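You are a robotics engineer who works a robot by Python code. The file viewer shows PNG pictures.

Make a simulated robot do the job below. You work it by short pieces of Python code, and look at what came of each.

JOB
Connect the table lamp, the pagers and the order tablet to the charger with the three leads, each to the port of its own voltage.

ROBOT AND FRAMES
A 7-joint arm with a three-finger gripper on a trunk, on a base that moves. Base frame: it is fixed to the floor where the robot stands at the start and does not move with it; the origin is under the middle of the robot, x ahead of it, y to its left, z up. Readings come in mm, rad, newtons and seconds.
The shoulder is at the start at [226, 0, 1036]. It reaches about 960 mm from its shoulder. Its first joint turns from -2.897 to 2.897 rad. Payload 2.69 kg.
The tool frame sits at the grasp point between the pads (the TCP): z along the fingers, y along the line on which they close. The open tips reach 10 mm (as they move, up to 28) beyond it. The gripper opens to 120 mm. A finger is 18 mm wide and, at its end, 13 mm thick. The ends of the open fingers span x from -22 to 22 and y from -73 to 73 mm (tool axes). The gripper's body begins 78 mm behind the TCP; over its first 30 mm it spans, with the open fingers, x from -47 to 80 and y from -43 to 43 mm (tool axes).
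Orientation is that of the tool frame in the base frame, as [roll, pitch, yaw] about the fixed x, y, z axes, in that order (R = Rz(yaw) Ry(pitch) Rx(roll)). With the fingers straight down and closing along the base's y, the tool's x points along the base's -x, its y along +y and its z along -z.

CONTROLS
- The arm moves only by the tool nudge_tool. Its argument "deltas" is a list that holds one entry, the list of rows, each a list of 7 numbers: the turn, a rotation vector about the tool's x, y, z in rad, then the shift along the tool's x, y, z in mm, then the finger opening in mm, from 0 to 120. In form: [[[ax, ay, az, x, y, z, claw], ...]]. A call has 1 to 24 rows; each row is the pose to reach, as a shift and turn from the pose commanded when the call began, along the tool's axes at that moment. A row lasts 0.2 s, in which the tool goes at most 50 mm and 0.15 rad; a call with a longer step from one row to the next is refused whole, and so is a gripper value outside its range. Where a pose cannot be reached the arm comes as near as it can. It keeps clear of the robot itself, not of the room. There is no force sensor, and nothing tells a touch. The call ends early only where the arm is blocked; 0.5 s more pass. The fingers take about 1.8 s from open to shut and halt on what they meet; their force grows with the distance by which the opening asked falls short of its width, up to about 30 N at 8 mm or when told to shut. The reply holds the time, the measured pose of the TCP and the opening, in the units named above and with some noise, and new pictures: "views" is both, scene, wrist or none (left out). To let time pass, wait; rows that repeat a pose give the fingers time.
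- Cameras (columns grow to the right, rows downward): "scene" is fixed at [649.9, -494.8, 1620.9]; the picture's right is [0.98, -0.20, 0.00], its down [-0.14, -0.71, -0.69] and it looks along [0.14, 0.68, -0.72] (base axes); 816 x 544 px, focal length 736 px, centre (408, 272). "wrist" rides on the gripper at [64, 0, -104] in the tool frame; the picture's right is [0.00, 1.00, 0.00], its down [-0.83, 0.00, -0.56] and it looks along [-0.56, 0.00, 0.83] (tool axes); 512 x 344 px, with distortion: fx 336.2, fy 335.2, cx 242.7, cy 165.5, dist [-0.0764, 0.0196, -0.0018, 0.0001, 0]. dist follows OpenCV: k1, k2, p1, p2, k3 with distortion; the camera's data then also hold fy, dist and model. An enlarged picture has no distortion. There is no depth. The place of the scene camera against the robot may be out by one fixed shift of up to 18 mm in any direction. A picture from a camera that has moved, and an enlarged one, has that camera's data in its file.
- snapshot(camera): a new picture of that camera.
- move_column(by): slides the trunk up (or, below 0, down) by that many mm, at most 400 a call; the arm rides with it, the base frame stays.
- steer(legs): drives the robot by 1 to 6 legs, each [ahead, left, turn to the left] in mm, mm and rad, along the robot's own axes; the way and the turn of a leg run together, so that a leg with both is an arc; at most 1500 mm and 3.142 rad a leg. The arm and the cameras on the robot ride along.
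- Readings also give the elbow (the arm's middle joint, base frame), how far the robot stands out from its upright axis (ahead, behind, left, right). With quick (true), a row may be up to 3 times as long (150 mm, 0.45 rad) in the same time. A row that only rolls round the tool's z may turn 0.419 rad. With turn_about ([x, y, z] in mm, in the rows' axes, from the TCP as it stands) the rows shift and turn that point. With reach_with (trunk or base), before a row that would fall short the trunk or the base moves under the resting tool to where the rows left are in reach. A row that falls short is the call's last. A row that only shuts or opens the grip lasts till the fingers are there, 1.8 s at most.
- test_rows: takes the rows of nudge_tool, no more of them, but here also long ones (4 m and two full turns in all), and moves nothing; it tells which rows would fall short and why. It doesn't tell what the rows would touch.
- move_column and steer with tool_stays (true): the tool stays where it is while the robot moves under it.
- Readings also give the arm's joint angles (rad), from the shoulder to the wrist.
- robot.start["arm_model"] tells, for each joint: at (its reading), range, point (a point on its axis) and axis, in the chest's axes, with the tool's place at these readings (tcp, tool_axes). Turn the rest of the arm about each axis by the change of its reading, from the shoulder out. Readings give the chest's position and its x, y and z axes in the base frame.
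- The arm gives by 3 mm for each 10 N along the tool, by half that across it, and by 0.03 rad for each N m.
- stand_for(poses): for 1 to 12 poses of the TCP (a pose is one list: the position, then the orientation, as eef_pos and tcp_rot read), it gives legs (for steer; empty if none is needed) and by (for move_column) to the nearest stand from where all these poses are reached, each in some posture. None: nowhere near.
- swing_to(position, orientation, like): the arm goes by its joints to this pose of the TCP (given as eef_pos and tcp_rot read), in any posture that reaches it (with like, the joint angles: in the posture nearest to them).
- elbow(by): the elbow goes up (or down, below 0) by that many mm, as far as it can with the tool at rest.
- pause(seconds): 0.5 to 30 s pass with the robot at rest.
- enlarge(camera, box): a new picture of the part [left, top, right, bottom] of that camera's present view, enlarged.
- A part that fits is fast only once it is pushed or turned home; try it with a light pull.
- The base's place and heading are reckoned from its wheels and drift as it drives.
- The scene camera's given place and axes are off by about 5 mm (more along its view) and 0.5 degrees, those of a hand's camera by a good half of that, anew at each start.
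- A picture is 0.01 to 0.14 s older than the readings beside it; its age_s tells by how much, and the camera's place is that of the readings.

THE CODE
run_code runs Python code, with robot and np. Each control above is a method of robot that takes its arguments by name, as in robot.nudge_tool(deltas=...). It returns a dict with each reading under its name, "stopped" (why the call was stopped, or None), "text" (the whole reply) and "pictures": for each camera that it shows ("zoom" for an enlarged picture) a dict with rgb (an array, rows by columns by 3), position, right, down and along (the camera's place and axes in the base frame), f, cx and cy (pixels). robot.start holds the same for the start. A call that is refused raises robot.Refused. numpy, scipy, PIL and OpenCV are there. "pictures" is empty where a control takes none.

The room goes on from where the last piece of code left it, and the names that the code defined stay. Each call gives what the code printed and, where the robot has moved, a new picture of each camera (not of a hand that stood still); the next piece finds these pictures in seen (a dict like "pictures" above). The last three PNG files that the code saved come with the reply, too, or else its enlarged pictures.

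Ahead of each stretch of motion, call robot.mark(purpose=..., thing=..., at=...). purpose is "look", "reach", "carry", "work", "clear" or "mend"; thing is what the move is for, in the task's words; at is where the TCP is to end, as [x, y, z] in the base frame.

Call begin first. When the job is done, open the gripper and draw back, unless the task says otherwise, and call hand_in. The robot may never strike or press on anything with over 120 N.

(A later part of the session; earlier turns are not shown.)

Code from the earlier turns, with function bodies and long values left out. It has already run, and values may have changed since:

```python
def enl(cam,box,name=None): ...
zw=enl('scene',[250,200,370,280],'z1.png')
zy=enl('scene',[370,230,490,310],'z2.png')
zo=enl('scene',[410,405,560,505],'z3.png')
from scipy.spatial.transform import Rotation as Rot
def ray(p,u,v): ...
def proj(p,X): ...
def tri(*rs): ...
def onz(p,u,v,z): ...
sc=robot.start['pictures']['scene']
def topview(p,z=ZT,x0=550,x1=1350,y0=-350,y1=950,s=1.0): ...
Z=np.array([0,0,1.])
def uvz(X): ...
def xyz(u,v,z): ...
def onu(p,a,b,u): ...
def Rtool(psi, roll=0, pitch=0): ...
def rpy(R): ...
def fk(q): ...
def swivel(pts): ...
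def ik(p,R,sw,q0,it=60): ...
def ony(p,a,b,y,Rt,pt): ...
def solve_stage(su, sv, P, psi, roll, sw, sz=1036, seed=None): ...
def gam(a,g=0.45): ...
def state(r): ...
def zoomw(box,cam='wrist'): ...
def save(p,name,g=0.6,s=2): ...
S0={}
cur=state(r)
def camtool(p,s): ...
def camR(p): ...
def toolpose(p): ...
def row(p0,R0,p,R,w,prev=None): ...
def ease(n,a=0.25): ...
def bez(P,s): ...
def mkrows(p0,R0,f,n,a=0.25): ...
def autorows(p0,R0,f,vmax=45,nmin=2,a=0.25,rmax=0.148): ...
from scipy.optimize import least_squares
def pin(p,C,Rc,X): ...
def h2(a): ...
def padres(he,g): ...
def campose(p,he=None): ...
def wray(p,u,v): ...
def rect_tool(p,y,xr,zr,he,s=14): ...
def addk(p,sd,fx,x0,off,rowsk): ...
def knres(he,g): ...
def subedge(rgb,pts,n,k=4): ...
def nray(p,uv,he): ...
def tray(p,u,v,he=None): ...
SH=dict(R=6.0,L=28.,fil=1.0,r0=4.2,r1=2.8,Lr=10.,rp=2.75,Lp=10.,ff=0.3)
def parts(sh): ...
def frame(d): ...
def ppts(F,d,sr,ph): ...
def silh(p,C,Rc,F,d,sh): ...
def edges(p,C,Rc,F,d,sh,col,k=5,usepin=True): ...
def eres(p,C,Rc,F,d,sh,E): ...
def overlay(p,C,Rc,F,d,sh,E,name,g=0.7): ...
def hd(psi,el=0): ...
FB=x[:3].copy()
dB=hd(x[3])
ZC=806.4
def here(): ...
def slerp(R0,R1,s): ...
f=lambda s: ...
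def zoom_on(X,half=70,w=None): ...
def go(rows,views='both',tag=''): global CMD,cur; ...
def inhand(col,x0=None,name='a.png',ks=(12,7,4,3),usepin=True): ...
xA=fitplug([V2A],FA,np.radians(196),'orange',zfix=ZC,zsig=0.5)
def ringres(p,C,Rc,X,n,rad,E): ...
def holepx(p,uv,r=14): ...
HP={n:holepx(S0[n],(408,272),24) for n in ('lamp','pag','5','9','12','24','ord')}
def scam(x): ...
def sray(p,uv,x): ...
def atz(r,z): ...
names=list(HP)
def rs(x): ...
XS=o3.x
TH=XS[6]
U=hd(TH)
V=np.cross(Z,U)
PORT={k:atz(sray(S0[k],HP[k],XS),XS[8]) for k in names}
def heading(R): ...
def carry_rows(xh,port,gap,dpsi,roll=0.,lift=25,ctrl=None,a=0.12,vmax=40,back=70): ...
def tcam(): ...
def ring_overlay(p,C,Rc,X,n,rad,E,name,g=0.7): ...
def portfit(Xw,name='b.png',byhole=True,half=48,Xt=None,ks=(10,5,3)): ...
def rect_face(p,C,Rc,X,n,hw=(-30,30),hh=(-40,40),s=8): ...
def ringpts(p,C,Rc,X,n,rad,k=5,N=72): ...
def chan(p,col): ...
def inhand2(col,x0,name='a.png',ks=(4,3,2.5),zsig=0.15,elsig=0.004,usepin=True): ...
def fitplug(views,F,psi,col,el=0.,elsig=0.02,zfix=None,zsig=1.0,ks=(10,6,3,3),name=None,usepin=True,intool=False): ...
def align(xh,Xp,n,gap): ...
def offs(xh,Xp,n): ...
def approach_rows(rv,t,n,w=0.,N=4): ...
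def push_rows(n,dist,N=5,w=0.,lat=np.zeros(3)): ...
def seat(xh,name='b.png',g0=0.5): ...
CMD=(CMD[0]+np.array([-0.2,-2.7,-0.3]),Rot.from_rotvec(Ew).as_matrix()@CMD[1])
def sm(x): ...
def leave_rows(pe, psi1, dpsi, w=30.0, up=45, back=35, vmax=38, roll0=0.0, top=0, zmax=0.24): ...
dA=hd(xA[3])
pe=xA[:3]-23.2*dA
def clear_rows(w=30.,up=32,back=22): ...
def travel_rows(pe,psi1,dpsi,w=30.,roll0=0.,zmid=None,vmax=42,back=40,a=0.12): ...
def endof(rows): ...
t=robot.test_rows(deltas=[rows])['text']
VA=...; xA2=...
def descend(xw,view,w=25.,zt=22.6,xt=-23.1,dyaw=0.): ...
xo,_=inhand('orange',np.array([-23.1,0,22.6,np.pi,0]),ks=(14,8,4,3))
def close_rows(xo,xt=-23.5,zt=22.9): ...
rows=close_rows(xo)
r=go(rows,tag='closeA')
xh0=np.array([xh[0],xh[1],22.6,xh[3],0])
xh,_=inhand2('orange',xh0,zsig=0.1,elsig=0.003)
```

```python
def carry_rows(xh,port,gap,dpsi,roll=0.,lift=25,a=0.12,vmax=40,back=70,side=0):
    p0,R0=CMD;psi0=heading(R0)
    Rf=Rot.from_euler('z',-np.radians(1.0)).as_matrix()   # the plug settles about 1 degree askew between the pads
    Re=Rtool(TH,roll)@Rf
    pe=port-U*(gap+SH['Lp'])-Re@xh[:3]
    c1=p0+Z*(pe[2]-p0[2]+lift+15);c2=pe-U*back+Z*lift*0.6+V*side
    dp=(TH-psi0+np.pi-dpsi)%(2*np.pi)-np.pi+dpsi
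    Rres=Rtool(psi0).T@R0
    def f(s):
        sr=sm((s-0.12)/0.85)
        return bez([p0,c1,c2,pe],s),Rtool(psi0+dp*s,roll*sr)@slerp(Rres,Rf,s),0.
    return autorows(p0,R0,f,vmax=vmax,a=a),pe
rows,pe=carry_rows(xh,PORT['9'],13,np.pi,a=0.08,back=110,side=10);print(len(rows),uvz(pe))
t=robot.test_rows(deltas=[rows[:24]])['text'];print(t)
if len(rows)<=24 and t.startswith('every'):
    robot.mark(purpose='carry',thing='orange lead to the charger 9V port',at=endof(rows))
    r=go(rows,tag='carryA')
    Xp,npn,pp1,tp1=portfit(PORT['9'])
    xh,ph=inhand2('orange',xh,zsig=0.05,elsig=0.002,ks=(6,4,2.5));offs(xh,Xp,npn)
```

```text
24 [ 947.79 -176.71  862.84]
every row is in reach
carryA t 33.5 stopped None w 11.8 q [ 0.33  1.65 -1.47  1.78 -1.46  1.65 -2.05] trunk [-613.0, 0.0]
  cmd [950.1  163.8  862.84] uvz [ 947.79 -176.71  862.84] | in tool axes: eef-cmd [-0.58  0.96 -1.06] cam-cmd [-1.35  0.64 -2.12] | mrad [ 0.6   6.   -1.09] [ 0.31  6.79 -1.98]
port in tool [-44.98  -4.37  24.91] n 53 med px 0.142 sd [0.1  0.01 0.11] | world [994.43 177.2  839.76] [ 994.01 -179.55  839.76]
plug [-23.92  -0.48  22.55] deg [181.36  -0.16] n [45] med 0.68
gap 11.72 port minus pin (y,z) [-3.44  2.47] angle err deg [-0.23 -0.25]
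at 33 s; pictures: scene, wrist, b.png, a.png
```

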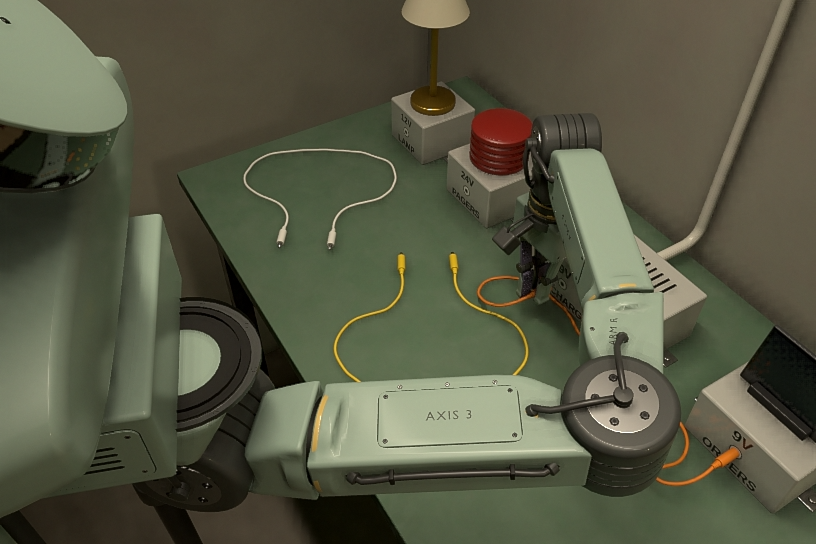

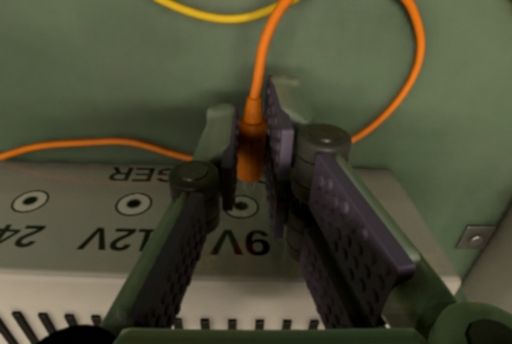

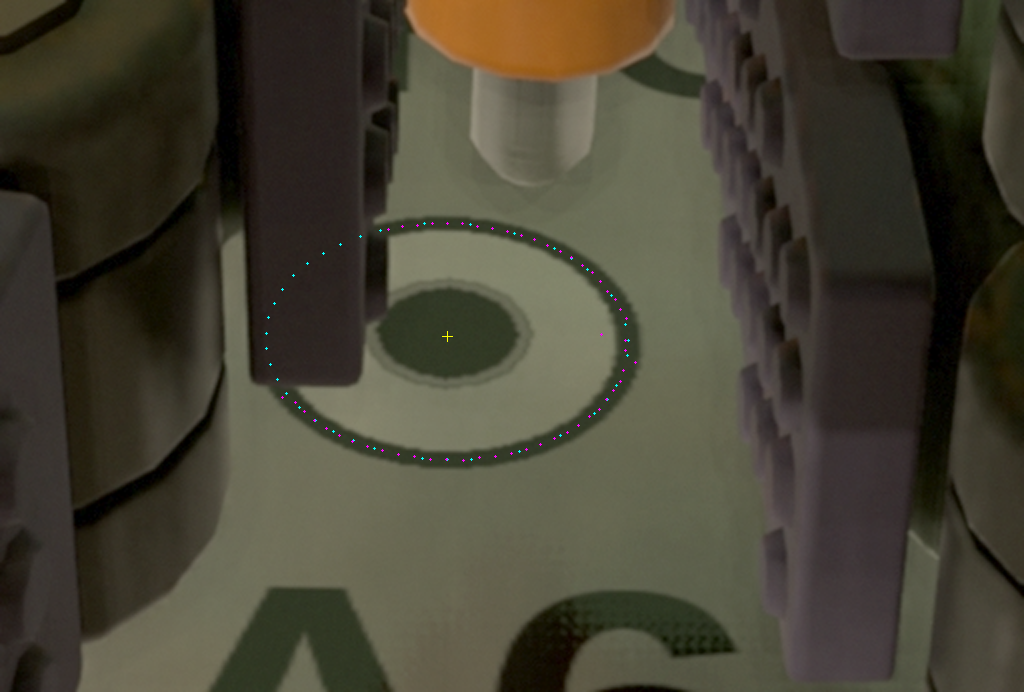

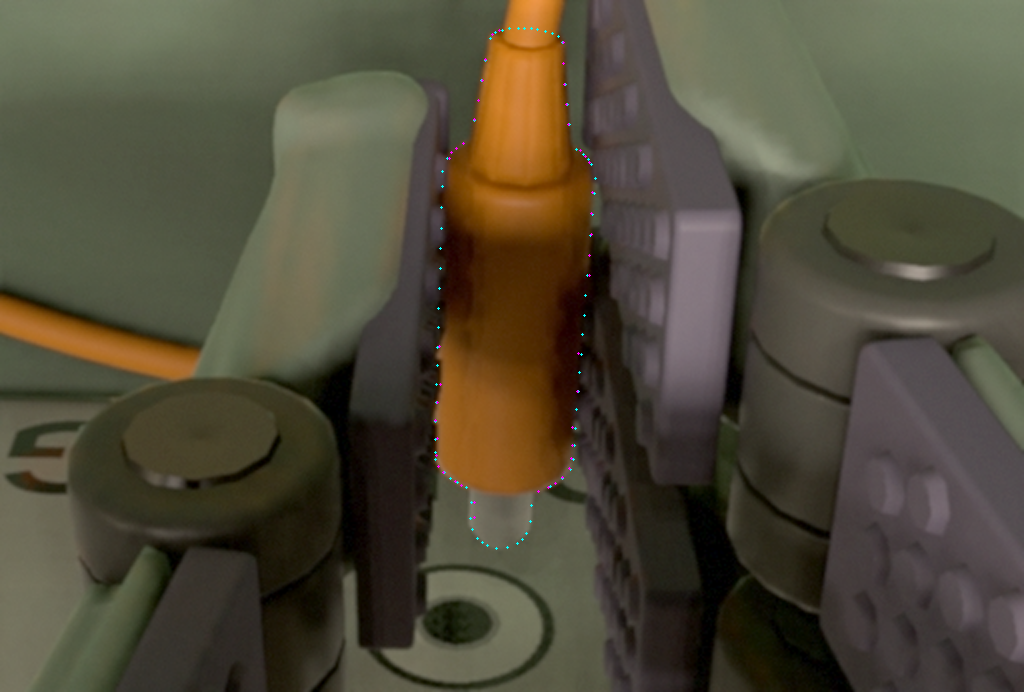

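```python
for k in ('12','24'):
    X_,_,_,(t_,R_)=portfit(PORT[k]+V*-2.5,name='c.png');PORT[k]=t_+R_@X_
PORT['9']=tp1[0]+tp1[1]@Xp
rv,t=align(xh,Xp,npn,3.0);rows=approach_rows(rv,t,npn,N=3)
robot.mark(purpose='carry',thing='orange lead to the charger 9V port',at=endof(rows))
r=go(rows,tag='nearA')
Xp,npn,pp2,tp2=portfit(None,Xt=xh[:3]+hd(xh[3])*(SH['Lp']+3),byhole=False,ks=(20,10,5,3))
xh,ph=inhand2('orange',xh,zsig=0.05,elsig=0.002,name=None);gap=offs(xh,Xp,npn)
```

```text
port in tool [-44.11 -58.58  25.06] n 72 med px 0.119 sd [0.06 0.03 0.07] | world [1013.45  126.43  839.63] [ 994.19 -233.77  839.63]
port in tool [ -43.88 -113.51   25.98] n 72 med px 0.22 sd [0.07 0.07 0.09] | world [1033.32   75.22  838.72] [ 995.02 -288.69  838.72]
nearA t 34.4 stopped None w 11.8 q [ 0.33  1.65 -1.48  1.76 -1.47  1.65 -2.08] trunk [-613.0, 0.0]
  cmd [959.46 163.42 860.31] uvz [ 956.43 -180.32  860.31] | in tool axes: eef-cmd [-0.33  0.17 -0.09] cam-cmd [-0.61  0.03 -2.08] | mrad [ 0.48  8.95 -3.78] [-1.47  8.88 -3.7 ]
port in tool [-36.86  -0.42  21.82] n 51 med px 0.211 sd [0.09 0.01 0.11] | world [994.27 176.95 840.39] [ 993.77 -179.73  840.39]
plug [-23.86  -0.46  22.55] deg [181.36  -0.18] n [48] med 0.62
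gap 3.60 port minus pin (y,z) [ 0.36 -0.69] angle err deg [-0.1  0.1]
at 34 s; pictures: scene, wrist, c.png, b.png
```

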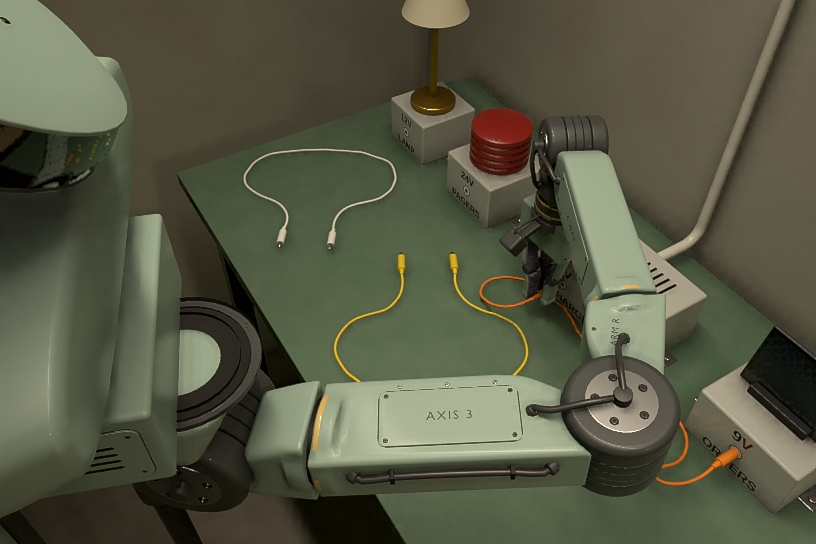

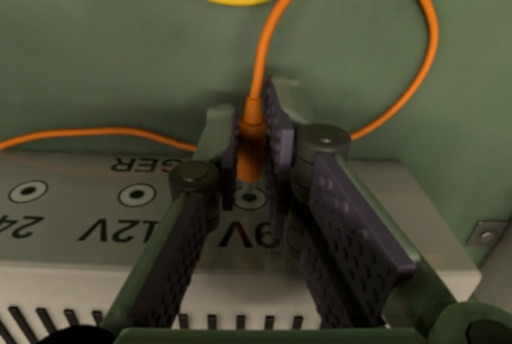

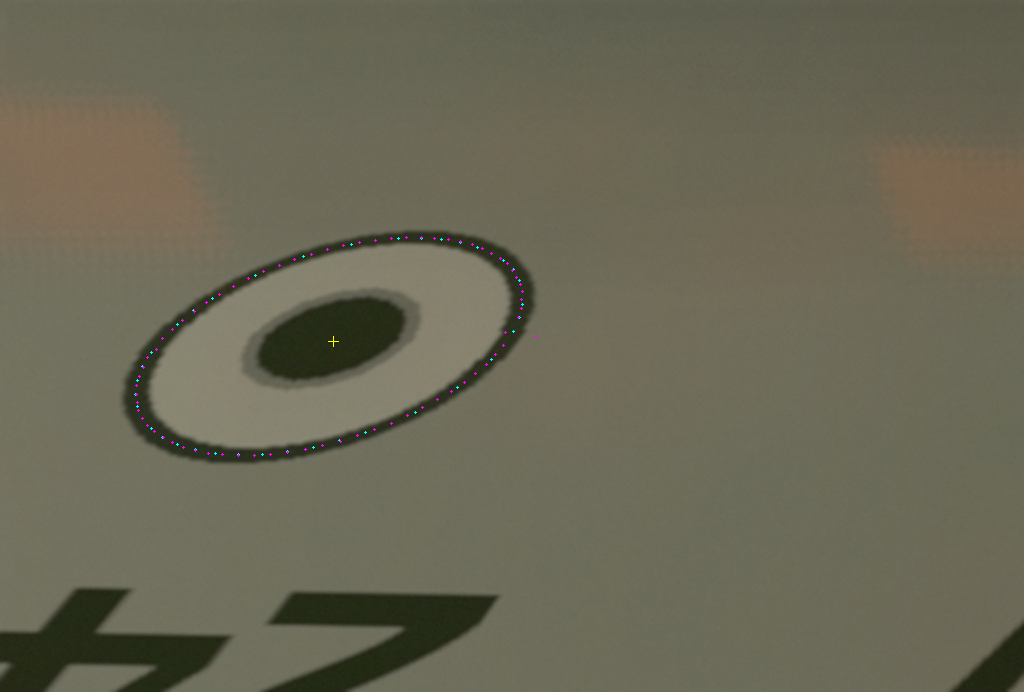

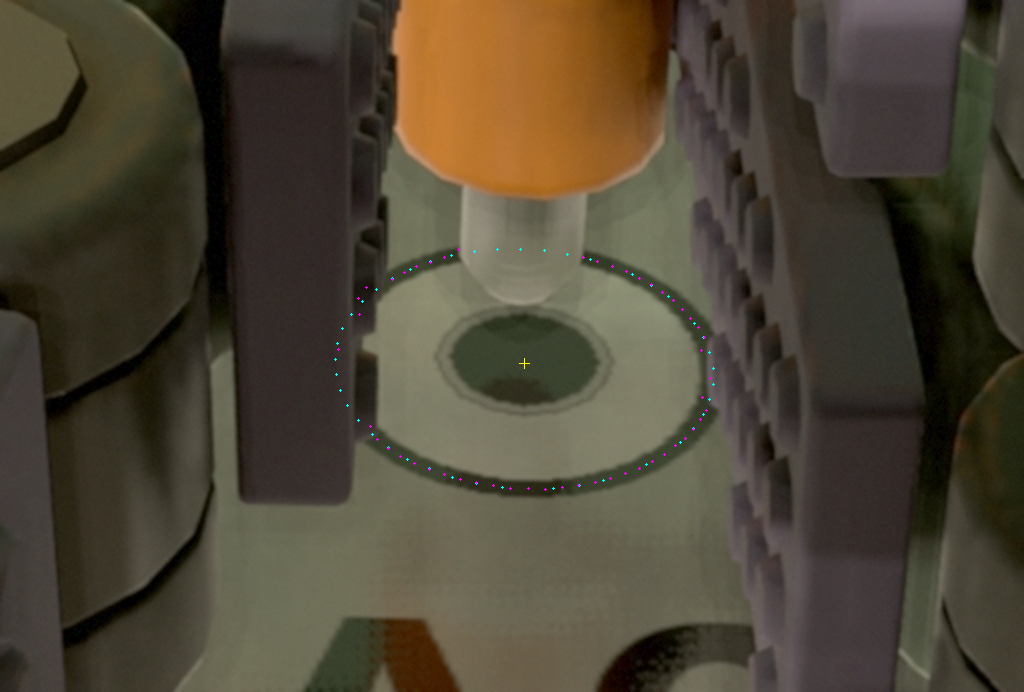

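```python
def latof(xh,Xp,n):
    tip=xh[:3]+hd(xh[3],xh[4])*SH['Lp'];e=Xp-tip;return e-(e@n)*n
rows=push_rows(npn,gap+SH['Lp']+5.2,N=6,lat=0.85*latof(xh,Xp,npn))
robot.mark(purpose='work',thing='orange plug into the charger 9V port',at=endof(rows))
r=go(rows,tag='pushA')
xh,ph=inhand2('orange',xh,zsig=0.05,elsig=0.002,usepin=False,ks=(8,4,2.5),name=None)
g,_=seat(xh)
```

```text
pushA t 35.7 stopped None w 11.8 q [ 0.3   1.65 -1.49  1.69 -1.47  1.66 -2.12] trunk [-613.0, 0.0]
  cmd [976.43 169.97 861.06] uvz [ 974.62 -180.08  861.06] | in tool axes: eef-cmd [ 5.22 -0.05 -0.66] cam-cmd [ 4.26 -1.01 -2.66] | mrad [ 0.52 18.95 -7.78] [ 2.1  19.83 -6.15]
plug [-23.87  -0.47  22.57] deg [181.32  -0.19] n [48] med 0.54
shoulder to face -0.25 mm 35 0.19
at 36 s; pictures: scene, wrist, b.png
```

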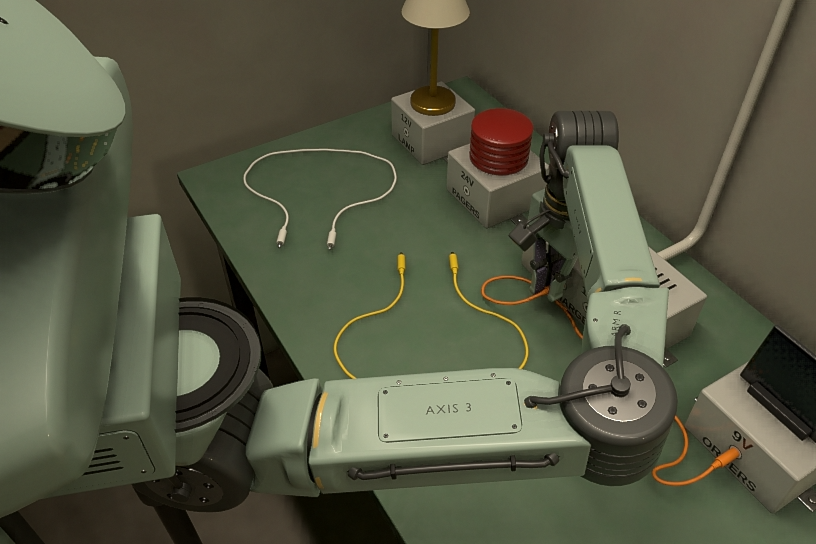

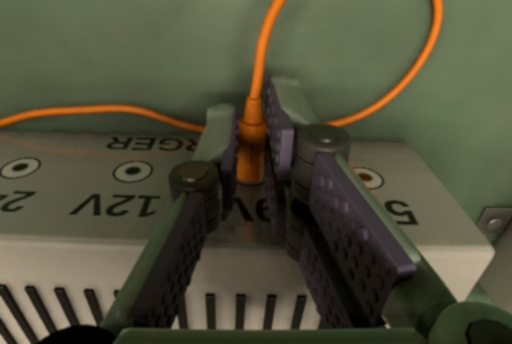

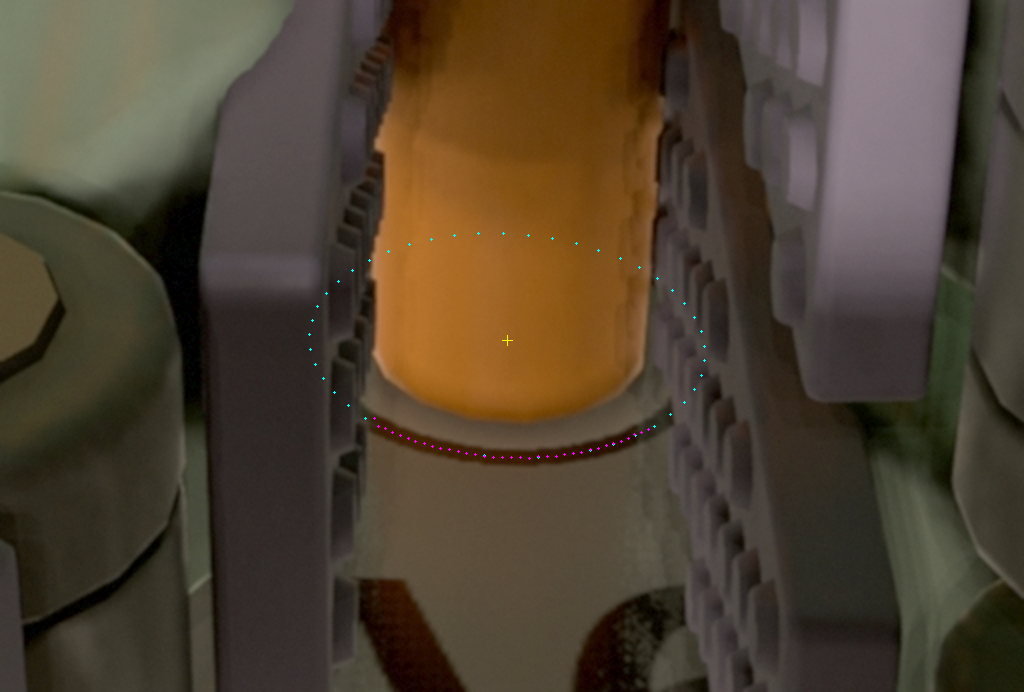

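```python
rows=push_rows(npn,-6.3,N=2)
robot.mark(purpose='work',thing='light pull on the orange plug in the charger',at=endof(rows))
r=go(rows,tag='pullA')
xh,ph=inhand2('orange',xh,zsig=0.05,elsig=0.002,usepin=False,ks=(8,4,2.5),name=None)
g,_=seat(xh)
KNOWN={'ord':xyz(993.9,-497.4,840.2),'9':xyz(993.9,-179.7,840.2),'12':xyz(993.9,-233.9,840.2),'24':xyz(993.9,-288.2,840.2)}
def rs(x):
    out=[]
    for uv,X in [((500,398),FB-38.1*dB),((341,461),FB),((331,98),xA[:3]-38.1*dA),((184,162),xA[:3])]:
        out+=list((atz(sray(zo,uv,x),ZC)-X)[:2]/1.2)
    P={k:atz(sray(S0[k],HP[k],x),840.2) for k in names}
    out+=[(P[k]@U-993.9)/0.7 for k in ('lamp','pag','5')]
    for k in KNOWN: out+=list((P[k]-KNOWN[k])[:2]/0.8)
    for uv in [(178,174),(404,543)]: out.append((atz(sray(sc,uv,x),ZC-6)@U-615)/2)
    return np.r_[out,x[:3]/15,x[3:6]/0.008]
o3=least_squares(rs,XS[:6]);XS=o3.x;print(XS[:3],XS[3:]*1000,o3.fun)
for k in ('lamp','pag'): PORT[k]=atz(sray(S0[k],HP[k],XS),840.2);print(k,uvz(PORT[k]))
PORT.update(KNOWN)
PL={}
for k,p,a,b in [('W1',zw,(205,295),(235,183)),('W2',zw,(548,309),(567,196)),('Y1',zy,(212,180),(216,300)),('Y2',zy,(563,177),(579,297))]:
    F=atz(sray(p,a,XS),ZC);d=F-atz(sray(p,b,XS),ZC);PL[k]=np.r_[F,np.arctan2(d[1],d[0]),0];print(k,F,uvz(F),np.degrees(PL[k][3]),np.linalg.norm(d))
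```

```text
pullA t 36.4 stopped None w 11.8 q [ 0.31  1.65 -1.48  1.72 -1.48  1.65 -2.11] trunk [-613.0, 0.0]
  cmd [970.52 167.8  861.  ] uvz [ 968.32 -180.06  861.  ] | in tool axes: eef-cmd [-0.73 -0.29 -0.2 ] cam-cmd [-1.57 -0.76 -0.42] | mrad [ 0.47  3.95 -3.78] [ 0.06  3.47 -4.32]
plug [-23.88  -0.44  22.57] deg [181.29  -0.21] n [48] med 0.59
shoulder to face -0.21 mm 35 0.14
[-8.94  7.39 -3.92] [0.57 1.57 6.92] [ 0.69 -0.15 -0.15  0.15  0.91 -0.28  0.02  0.34 -0.01 -0.03 -0.08 -0.05 -0.16 -0.03 -0.11 -0.09  0.09 -0.17  0.35  0.39 -1.68 -0.6   0.49 -0.26  0.07  0.2
  0.86]
lamp [993.89 252.57 840.2 ]
pag [993.88  63.14 840.2 ]
W1 [601.06 375.06 806.4 ] [693.96 142.71 806.4 ] -104.79304776926456 38.421443239161825
W2 [678.88 355.03 806.4 ] [759.96  96.88 806.4 ] -103.55422998913502 38.504289567125866
Y1 [783.68 309.41 806.4 ] [842.36  17.68 806.4 ] 80.71777489626943 37.901351950452245
Y2 [862.65 294.91 806.4 ] [911.37 -23.37 806.4 ] 81.99034642938238 37.975008406069115
at 36 s; pictures: scene, wrist, b.png
```

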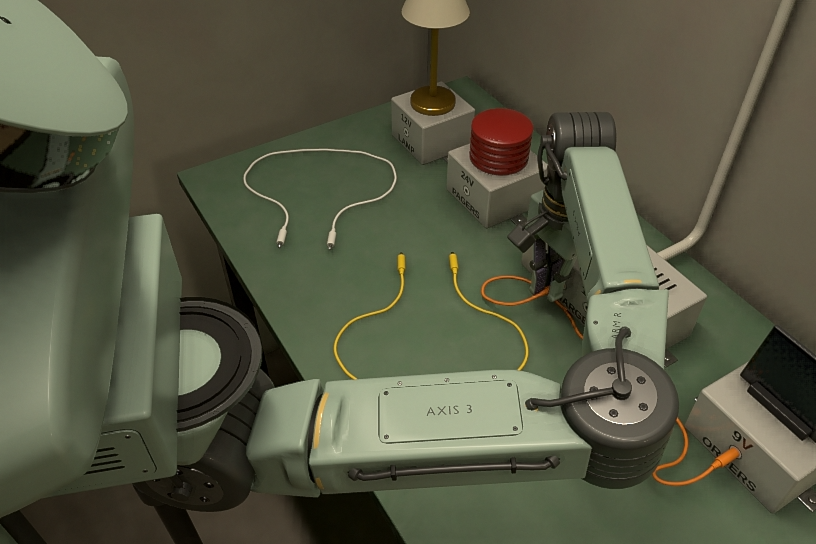

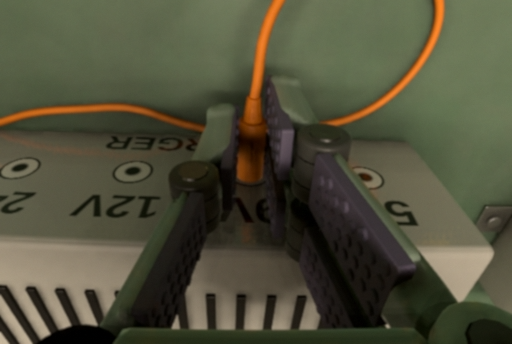

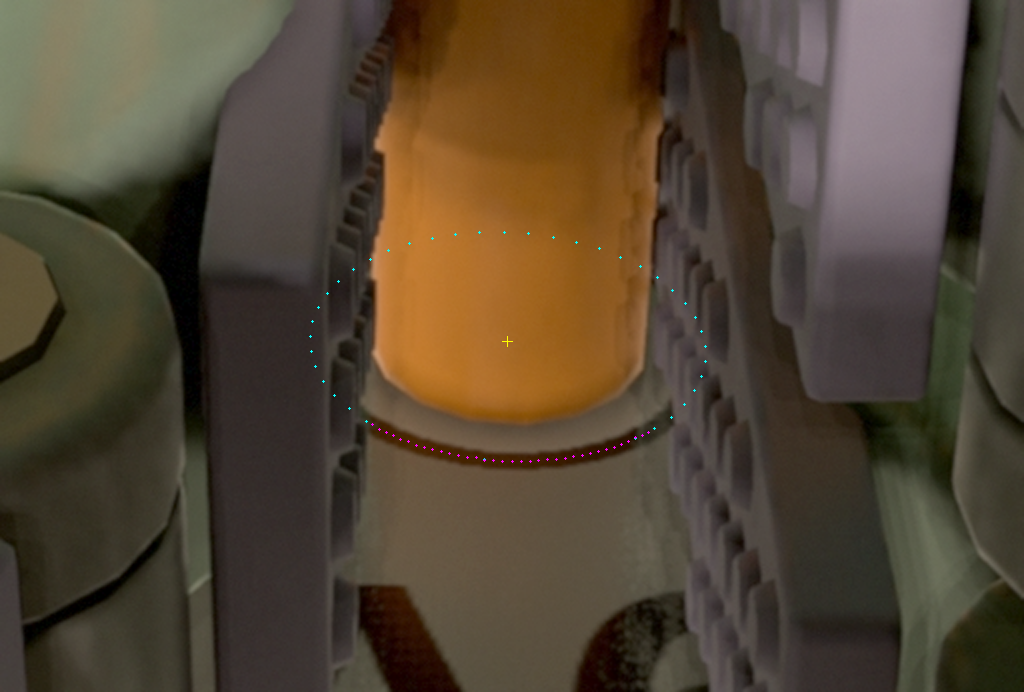

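```python
rows=clear_rows()
robot.mark(purpose='clear',thing='orange plug in the charger',at=endof(rows))
r=go(rows,tag='clearA')
save(zoom_on(PORT['9']-U*12,70),'b.png',.7)
x=PL['Y2'];pe=x[:3]-23.2*hd(x[3]);pe[2]=858
rows=travel_rows(pe,x[3],1.0,a=0.25,zmid=905,back=30);print(len(rows));t=robot.test_rows(deltas=[rows])['text'];print(t)
if t.startswith('every'):
    robot.mark(purpose='reach',thing='yellow lead, first plug',at=endof(rows))
    r=go(rows,tag='hoverY2')
    VY=zoom_on(x[:3]-14*hd(x[3]),75);xw=fitplug([VY],x[:3],x[3],'yellow',ks=(25,14,6,3,3),name='a.png')
```

```text
clearA t 38.1 stopped None w 29.6 q [ 0.34  1.69 -1.43  1.78 -1.42  1.68 -2.06] trunk [-613.0, 0.0]
  cmd [949.77 160.11 893.  ] uvz [ 946.19 -180.06  893.  ] | in tool axes: eef-cmd [-1.31 -0.31 -0.29] cam-cmd [-0.18 -0.59 -0.3 ] | mrad [-0.72 -0.05 -3.77] [-0.12  2.32 -4.32]
9
every row is in reach
hoverY2 t 40.3 stopped None w 29.6 q [ 0.05  1.64 -1.47  1.78 -1.48  1.66 -2.83] trunk [-613.0, 0.0]
  cmd [859.42 271.94 858.  ] uvz [900.35 -43.79 858.  ] | in tool axes: eef-cmd [ 0.1 -0.3 -1.3] cam-cmd [-1.23 -2.21 -3.02] | mrad [-3.59  5.   -1.58] [-2.13  4.44 -0.79]
plug [863.66 294.27 806.72] deg [82.17  0.72] n [61] med 0.36
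at 40 s; pictures: scene, wrist, b.png, a.png
```

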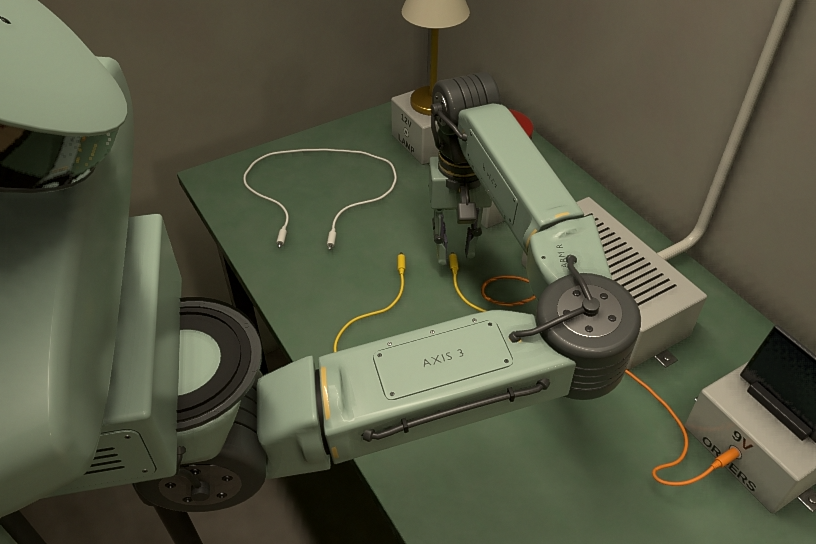

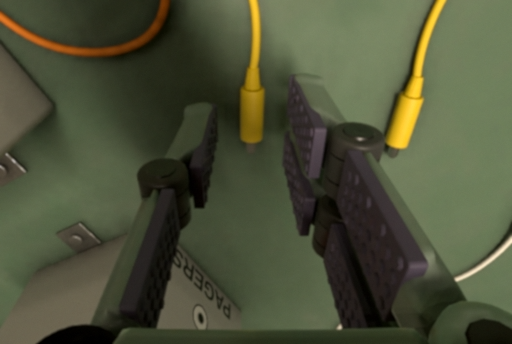

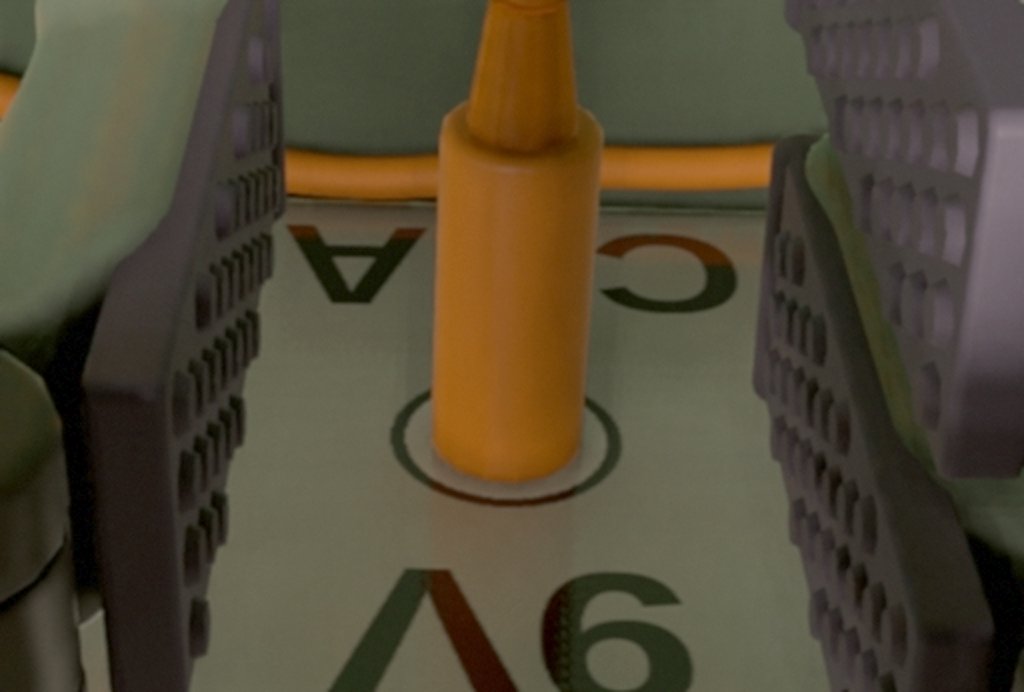

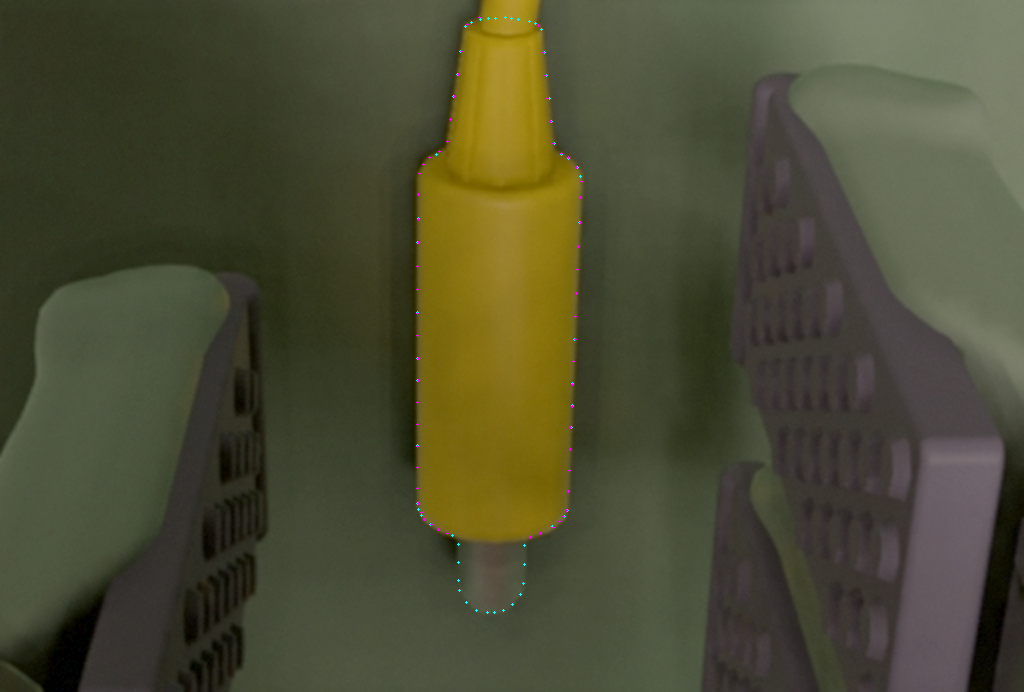

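```python
X_,_,_,(t_,R_)=portfit(PORT['pag'],name='c.png',half=40);Ppag=t_+R_@X_
rows=descend(xw,VY,xt=-23.4,zt=22.5);print(rows[-1])
robot.mark(purpose='reach',thing='yellow lead, first plug',at=endof(rows))
r=go(rows,tag='downY2')
xo,_=inhand('yellow',np.array([-23.4,0,22.6,np.pi,0]),ks=(14,8,4,3))
```

```text
port in tool [-139.24  -30.65   20.66] n 58 med px 0.17 sd [0.28 0.04 0.18] | world [911.37 406.41 839.67] [995.81  64.24 839.67]
plug in tool [-21.71   0.99  54.2 ]
[0.002865874639554731, -0.004715105422145409, -0.002283857327127966, 1.7983475953325723, 1.0007077807453288, 31.814639772351825, 25.0]
downY2 t 41.6 stopped None w 24.5 q [ 0.06  1.58 -1.51  1.81 -1.54  1.62 -2.82] trunk [-613.0, 0.0]
  cmd [858.18 270.3  826.19] uvz [898.62 -44.9  826.19] | in tool axes: eef-cmd [-1.06  0.42 -2.21] cam-cmd [-1.15 -0.92 -1.58] | mrad [-4.45 -0.29  3.7 ] [-4.07  0.47  2.17]
plug [-22.7    0.08  23.01] deg [179.72   0.1 ] n [61] med 0.36
at 42 s; pictures: scene, wrist, c.png, a.png
```

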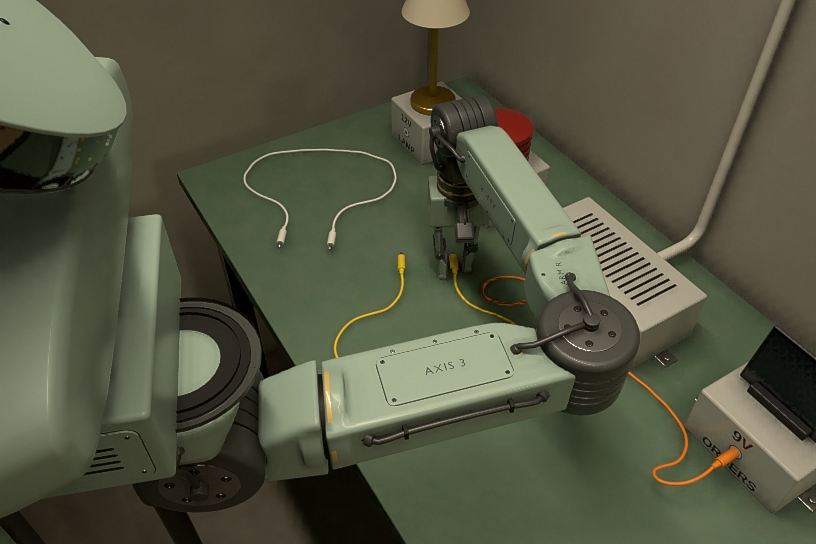

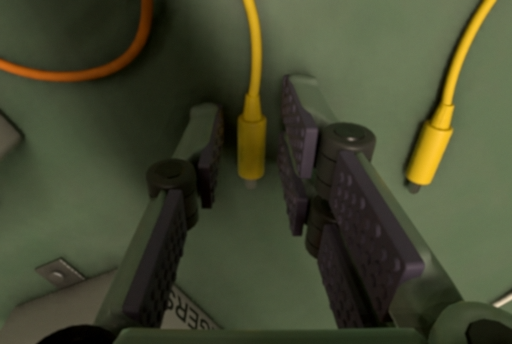

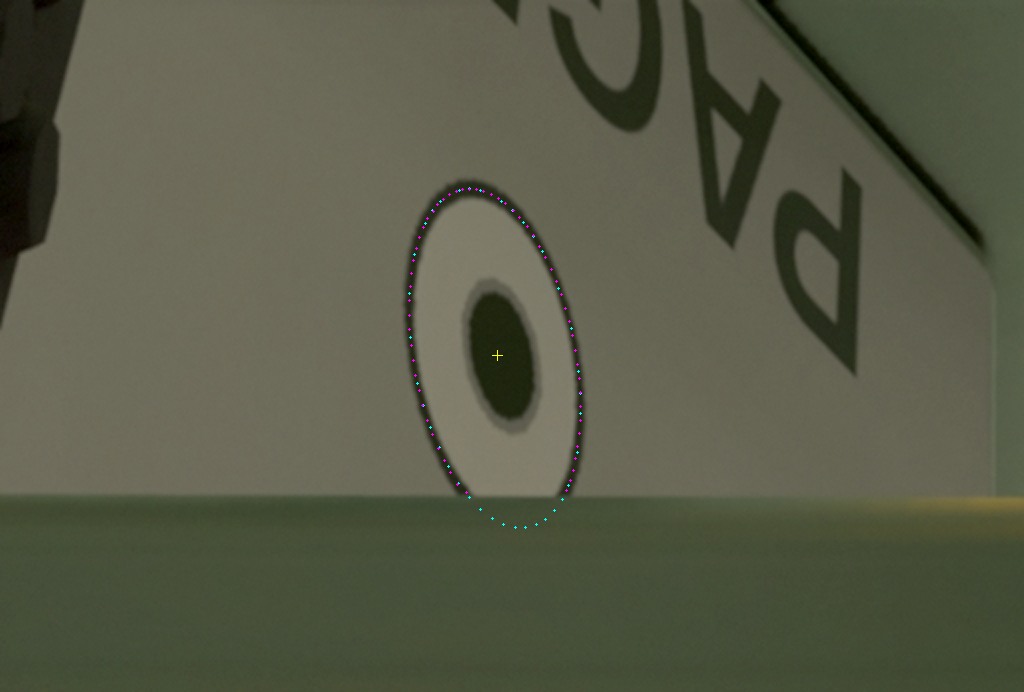

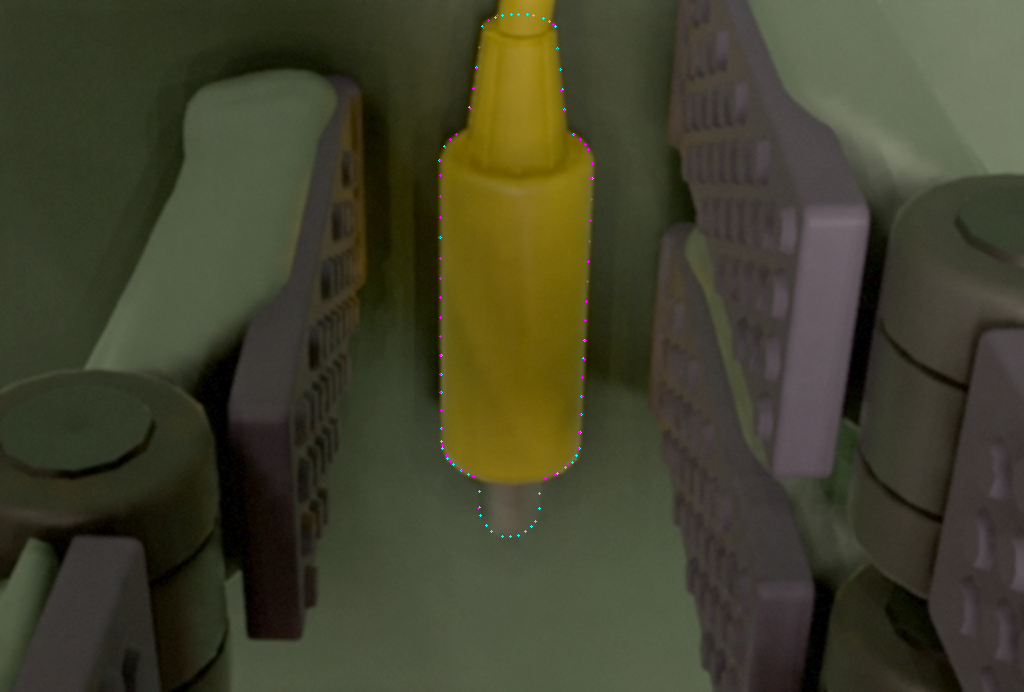

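```python
rows=close_rows(xo);print(rows)
robot.mark(purpose='reach',thing='yellow lead, first plug',at=endof(rows))
r=go(rows,tag='closeY2')
xh,_=inhand('yellow',np.array([-23.4,0,22.6,np.pi,0]),ks=(12,7,4,3),name=None)
xh0=np.array([xh[0],xh[1],22.7,xh[3],0]);xh,_=inhand2('yellow',xh0,zsig=0.15,elsig=0.003)
def show(rows):
    print(np.round([uvz(CMD[0]+CMD[1]@np.array(r_[3:6])) for r_ in rows]).T)
def carry_rows(xh,port,gap,dpsi,roll=0.,ctrl=None,a=0.2,vmax=40,rs0=0.12,ys=1.0):
    p0,R0=CMD;psi0=heading(R0)
    Rf=Rot.from_euler('z',-np.radians(1.2)).as_matrix()
    Re=Rtool(TH,roll)@Rf
    pe=port-U*(gap+SH['Lp'])-Re@xh[:3]
    dp=(TH-psi0+np.pi-dpsi)%(2*np.pi)-np.pi+dpsi
    Rres=Rtool(psi0).T@R0
    P=[p0]+ctrl(p0,pe)+[pe]
    def f(s):
        sr=sm((s-rs0)/(0.97-rs0))
        return bez(P,s),Rtool(psi0+dp*min(1,s*ys),roll*sr)@slerp(Rres,Rf,s),0.
    return autorows(p0,R0,f,vmax=vmax,a=a),pe
rows,pe=carry_rows(xh,PORT['24']+Z*-1.0,12,-1.0,ctrl=lambda p0,pe:[p0+Z*85,p0+Z*95-U*70-V*70,pe-U*130+Z*55,pe-U*60],a=0.25,ys=1.3);show(rows)
t=robot.test_rows(deltas=[rows[:24]])['text'];print(len(rows),t)
```

```text
[[0, 0, 0, 0.7981348548783771, 0.08472507512025967, 0.10721951431997212, 20.0], [0, 0, 0, 0.7981348548783771, 0.08472507512025967, 0.10721951431997212, 0.0]]
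closeY2 t 42.7 stopped None w 11.7 q [ 0.06  1.58 -1.51  1.81 -1.54  1.62 -2.82] trunk [-613.0, 0.0]
  cmd [857.99 269.52 826.07] uvz [898.17 -45.56 826.07] | in tool axes: eef-cmd [-1.83  1.25 -1.02] cam-cmd [-1.9  -1.14 -1.79] | mrad [-4.45 -0.29  3.7 ] [-2.74  2.    2.51]
plug [-23.29  -0.08  21.95] deg [180.27  -0.33] n [55] med 0.43
plug [-23.52  -0.08  22.45] deg [180.28  -0.11] n [58] med 0.74
[[ 898.  894.  884.  870.  859.  853.  853.  861.  876.  898.  923.  940.  949.]
 [ -46.  -51.  -67.  -94. -130. -169. -208. -241. -266. -282. -288. -289. -289.]
 [ 838.  857.  880.  895.  903.  905.  902.  894.  884.  873.  865.  862.  862.]]
13 every row is in reach
at 43 s; pictures: scene, wrist, a.png
```

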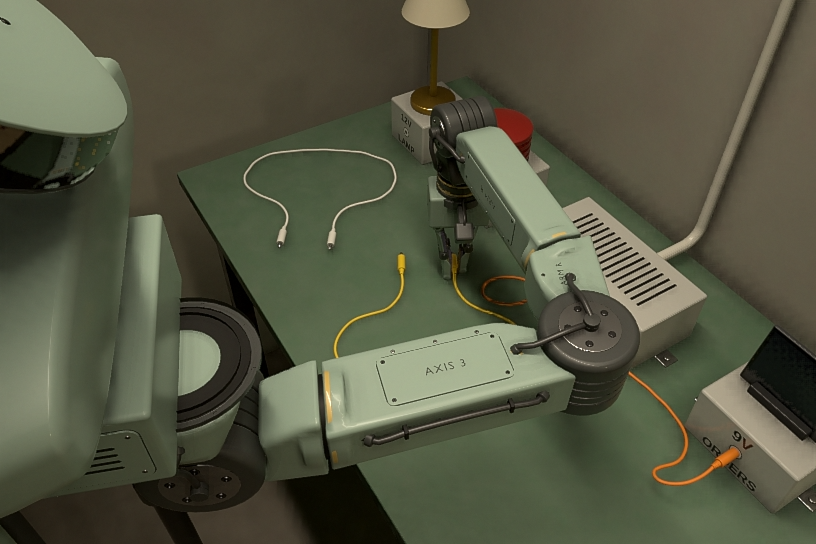

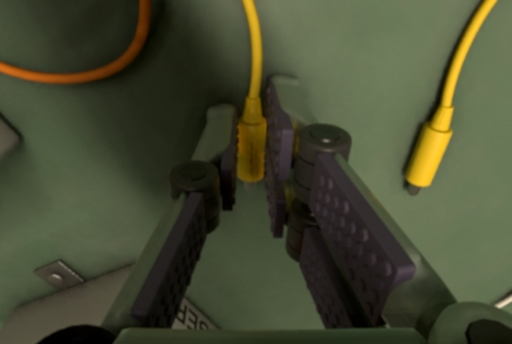

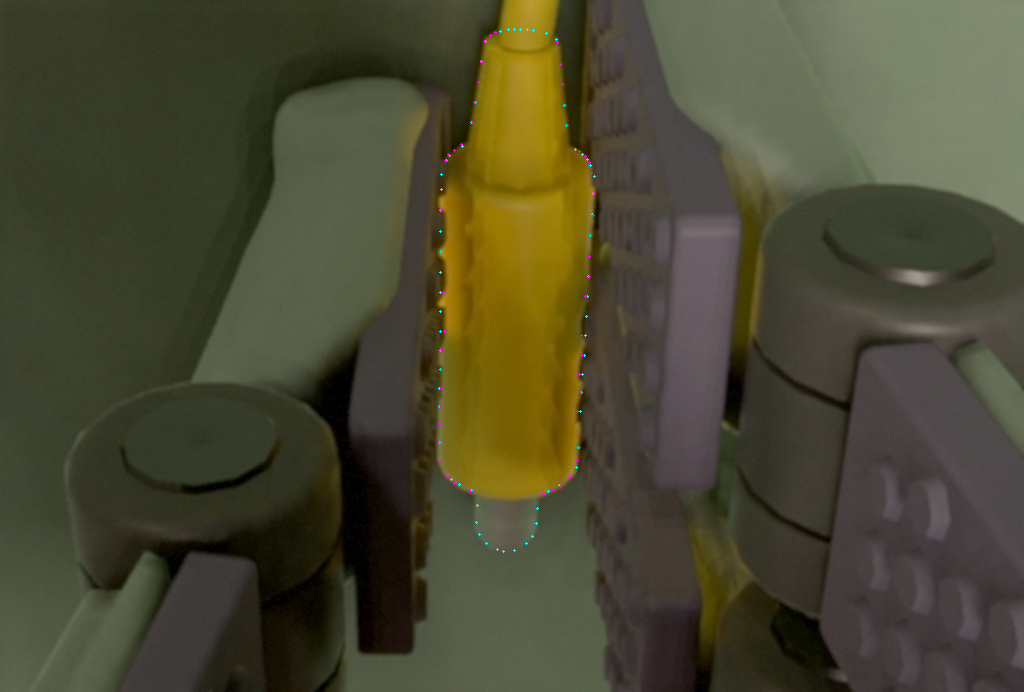

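```python
robot.mark(purpose='carry',thing='yellow lead to the charger 24V port',at=endof(rows))
r=go(rows,tag='carryY2')
Xp,npn,pp1,tp1=portfit(PORT['24'])
xh,ph=inhand2('yellow',xh,zsig=0.05,elsig=0.002,ks=(6,4,2.5));gap=offs(xh,Xp,npn)
```

```text
carryY2 t 45.7 stopped None w 11.7 q [ 0.58  1.62 -1.45  1.83 -1.49  1.68 -2.26] trunk [-613.0, 0.0]
  cmd [990.12  59.29 861.65] uvz [ 948.98 -288.62  861.65] | in tool axes: eef-cmd [-0.85  0.86  0.25] cam-cmd [-0.47 -1.3  -0.84] | mrad [-1.59  6.   -0.59] [-2.29  6.26 -0.28]
port in tool [-45.48  -0.22  24.34] n 63 med px 0.137 sd [0.07 0.01 0.08] | world [1033.25   74.76  837.88] [ 994.8  -289.1   837.88]
plug [-23.69  -0.22  22.49] deg [180.54  -0.08] n [50] med 0.69
gap 12.38 port minus pin (y,z) [0.35 1.94] angle err deg [-0.28  0.67]
at 46 s; pictures: scene, wrist, b.png, a.png
```

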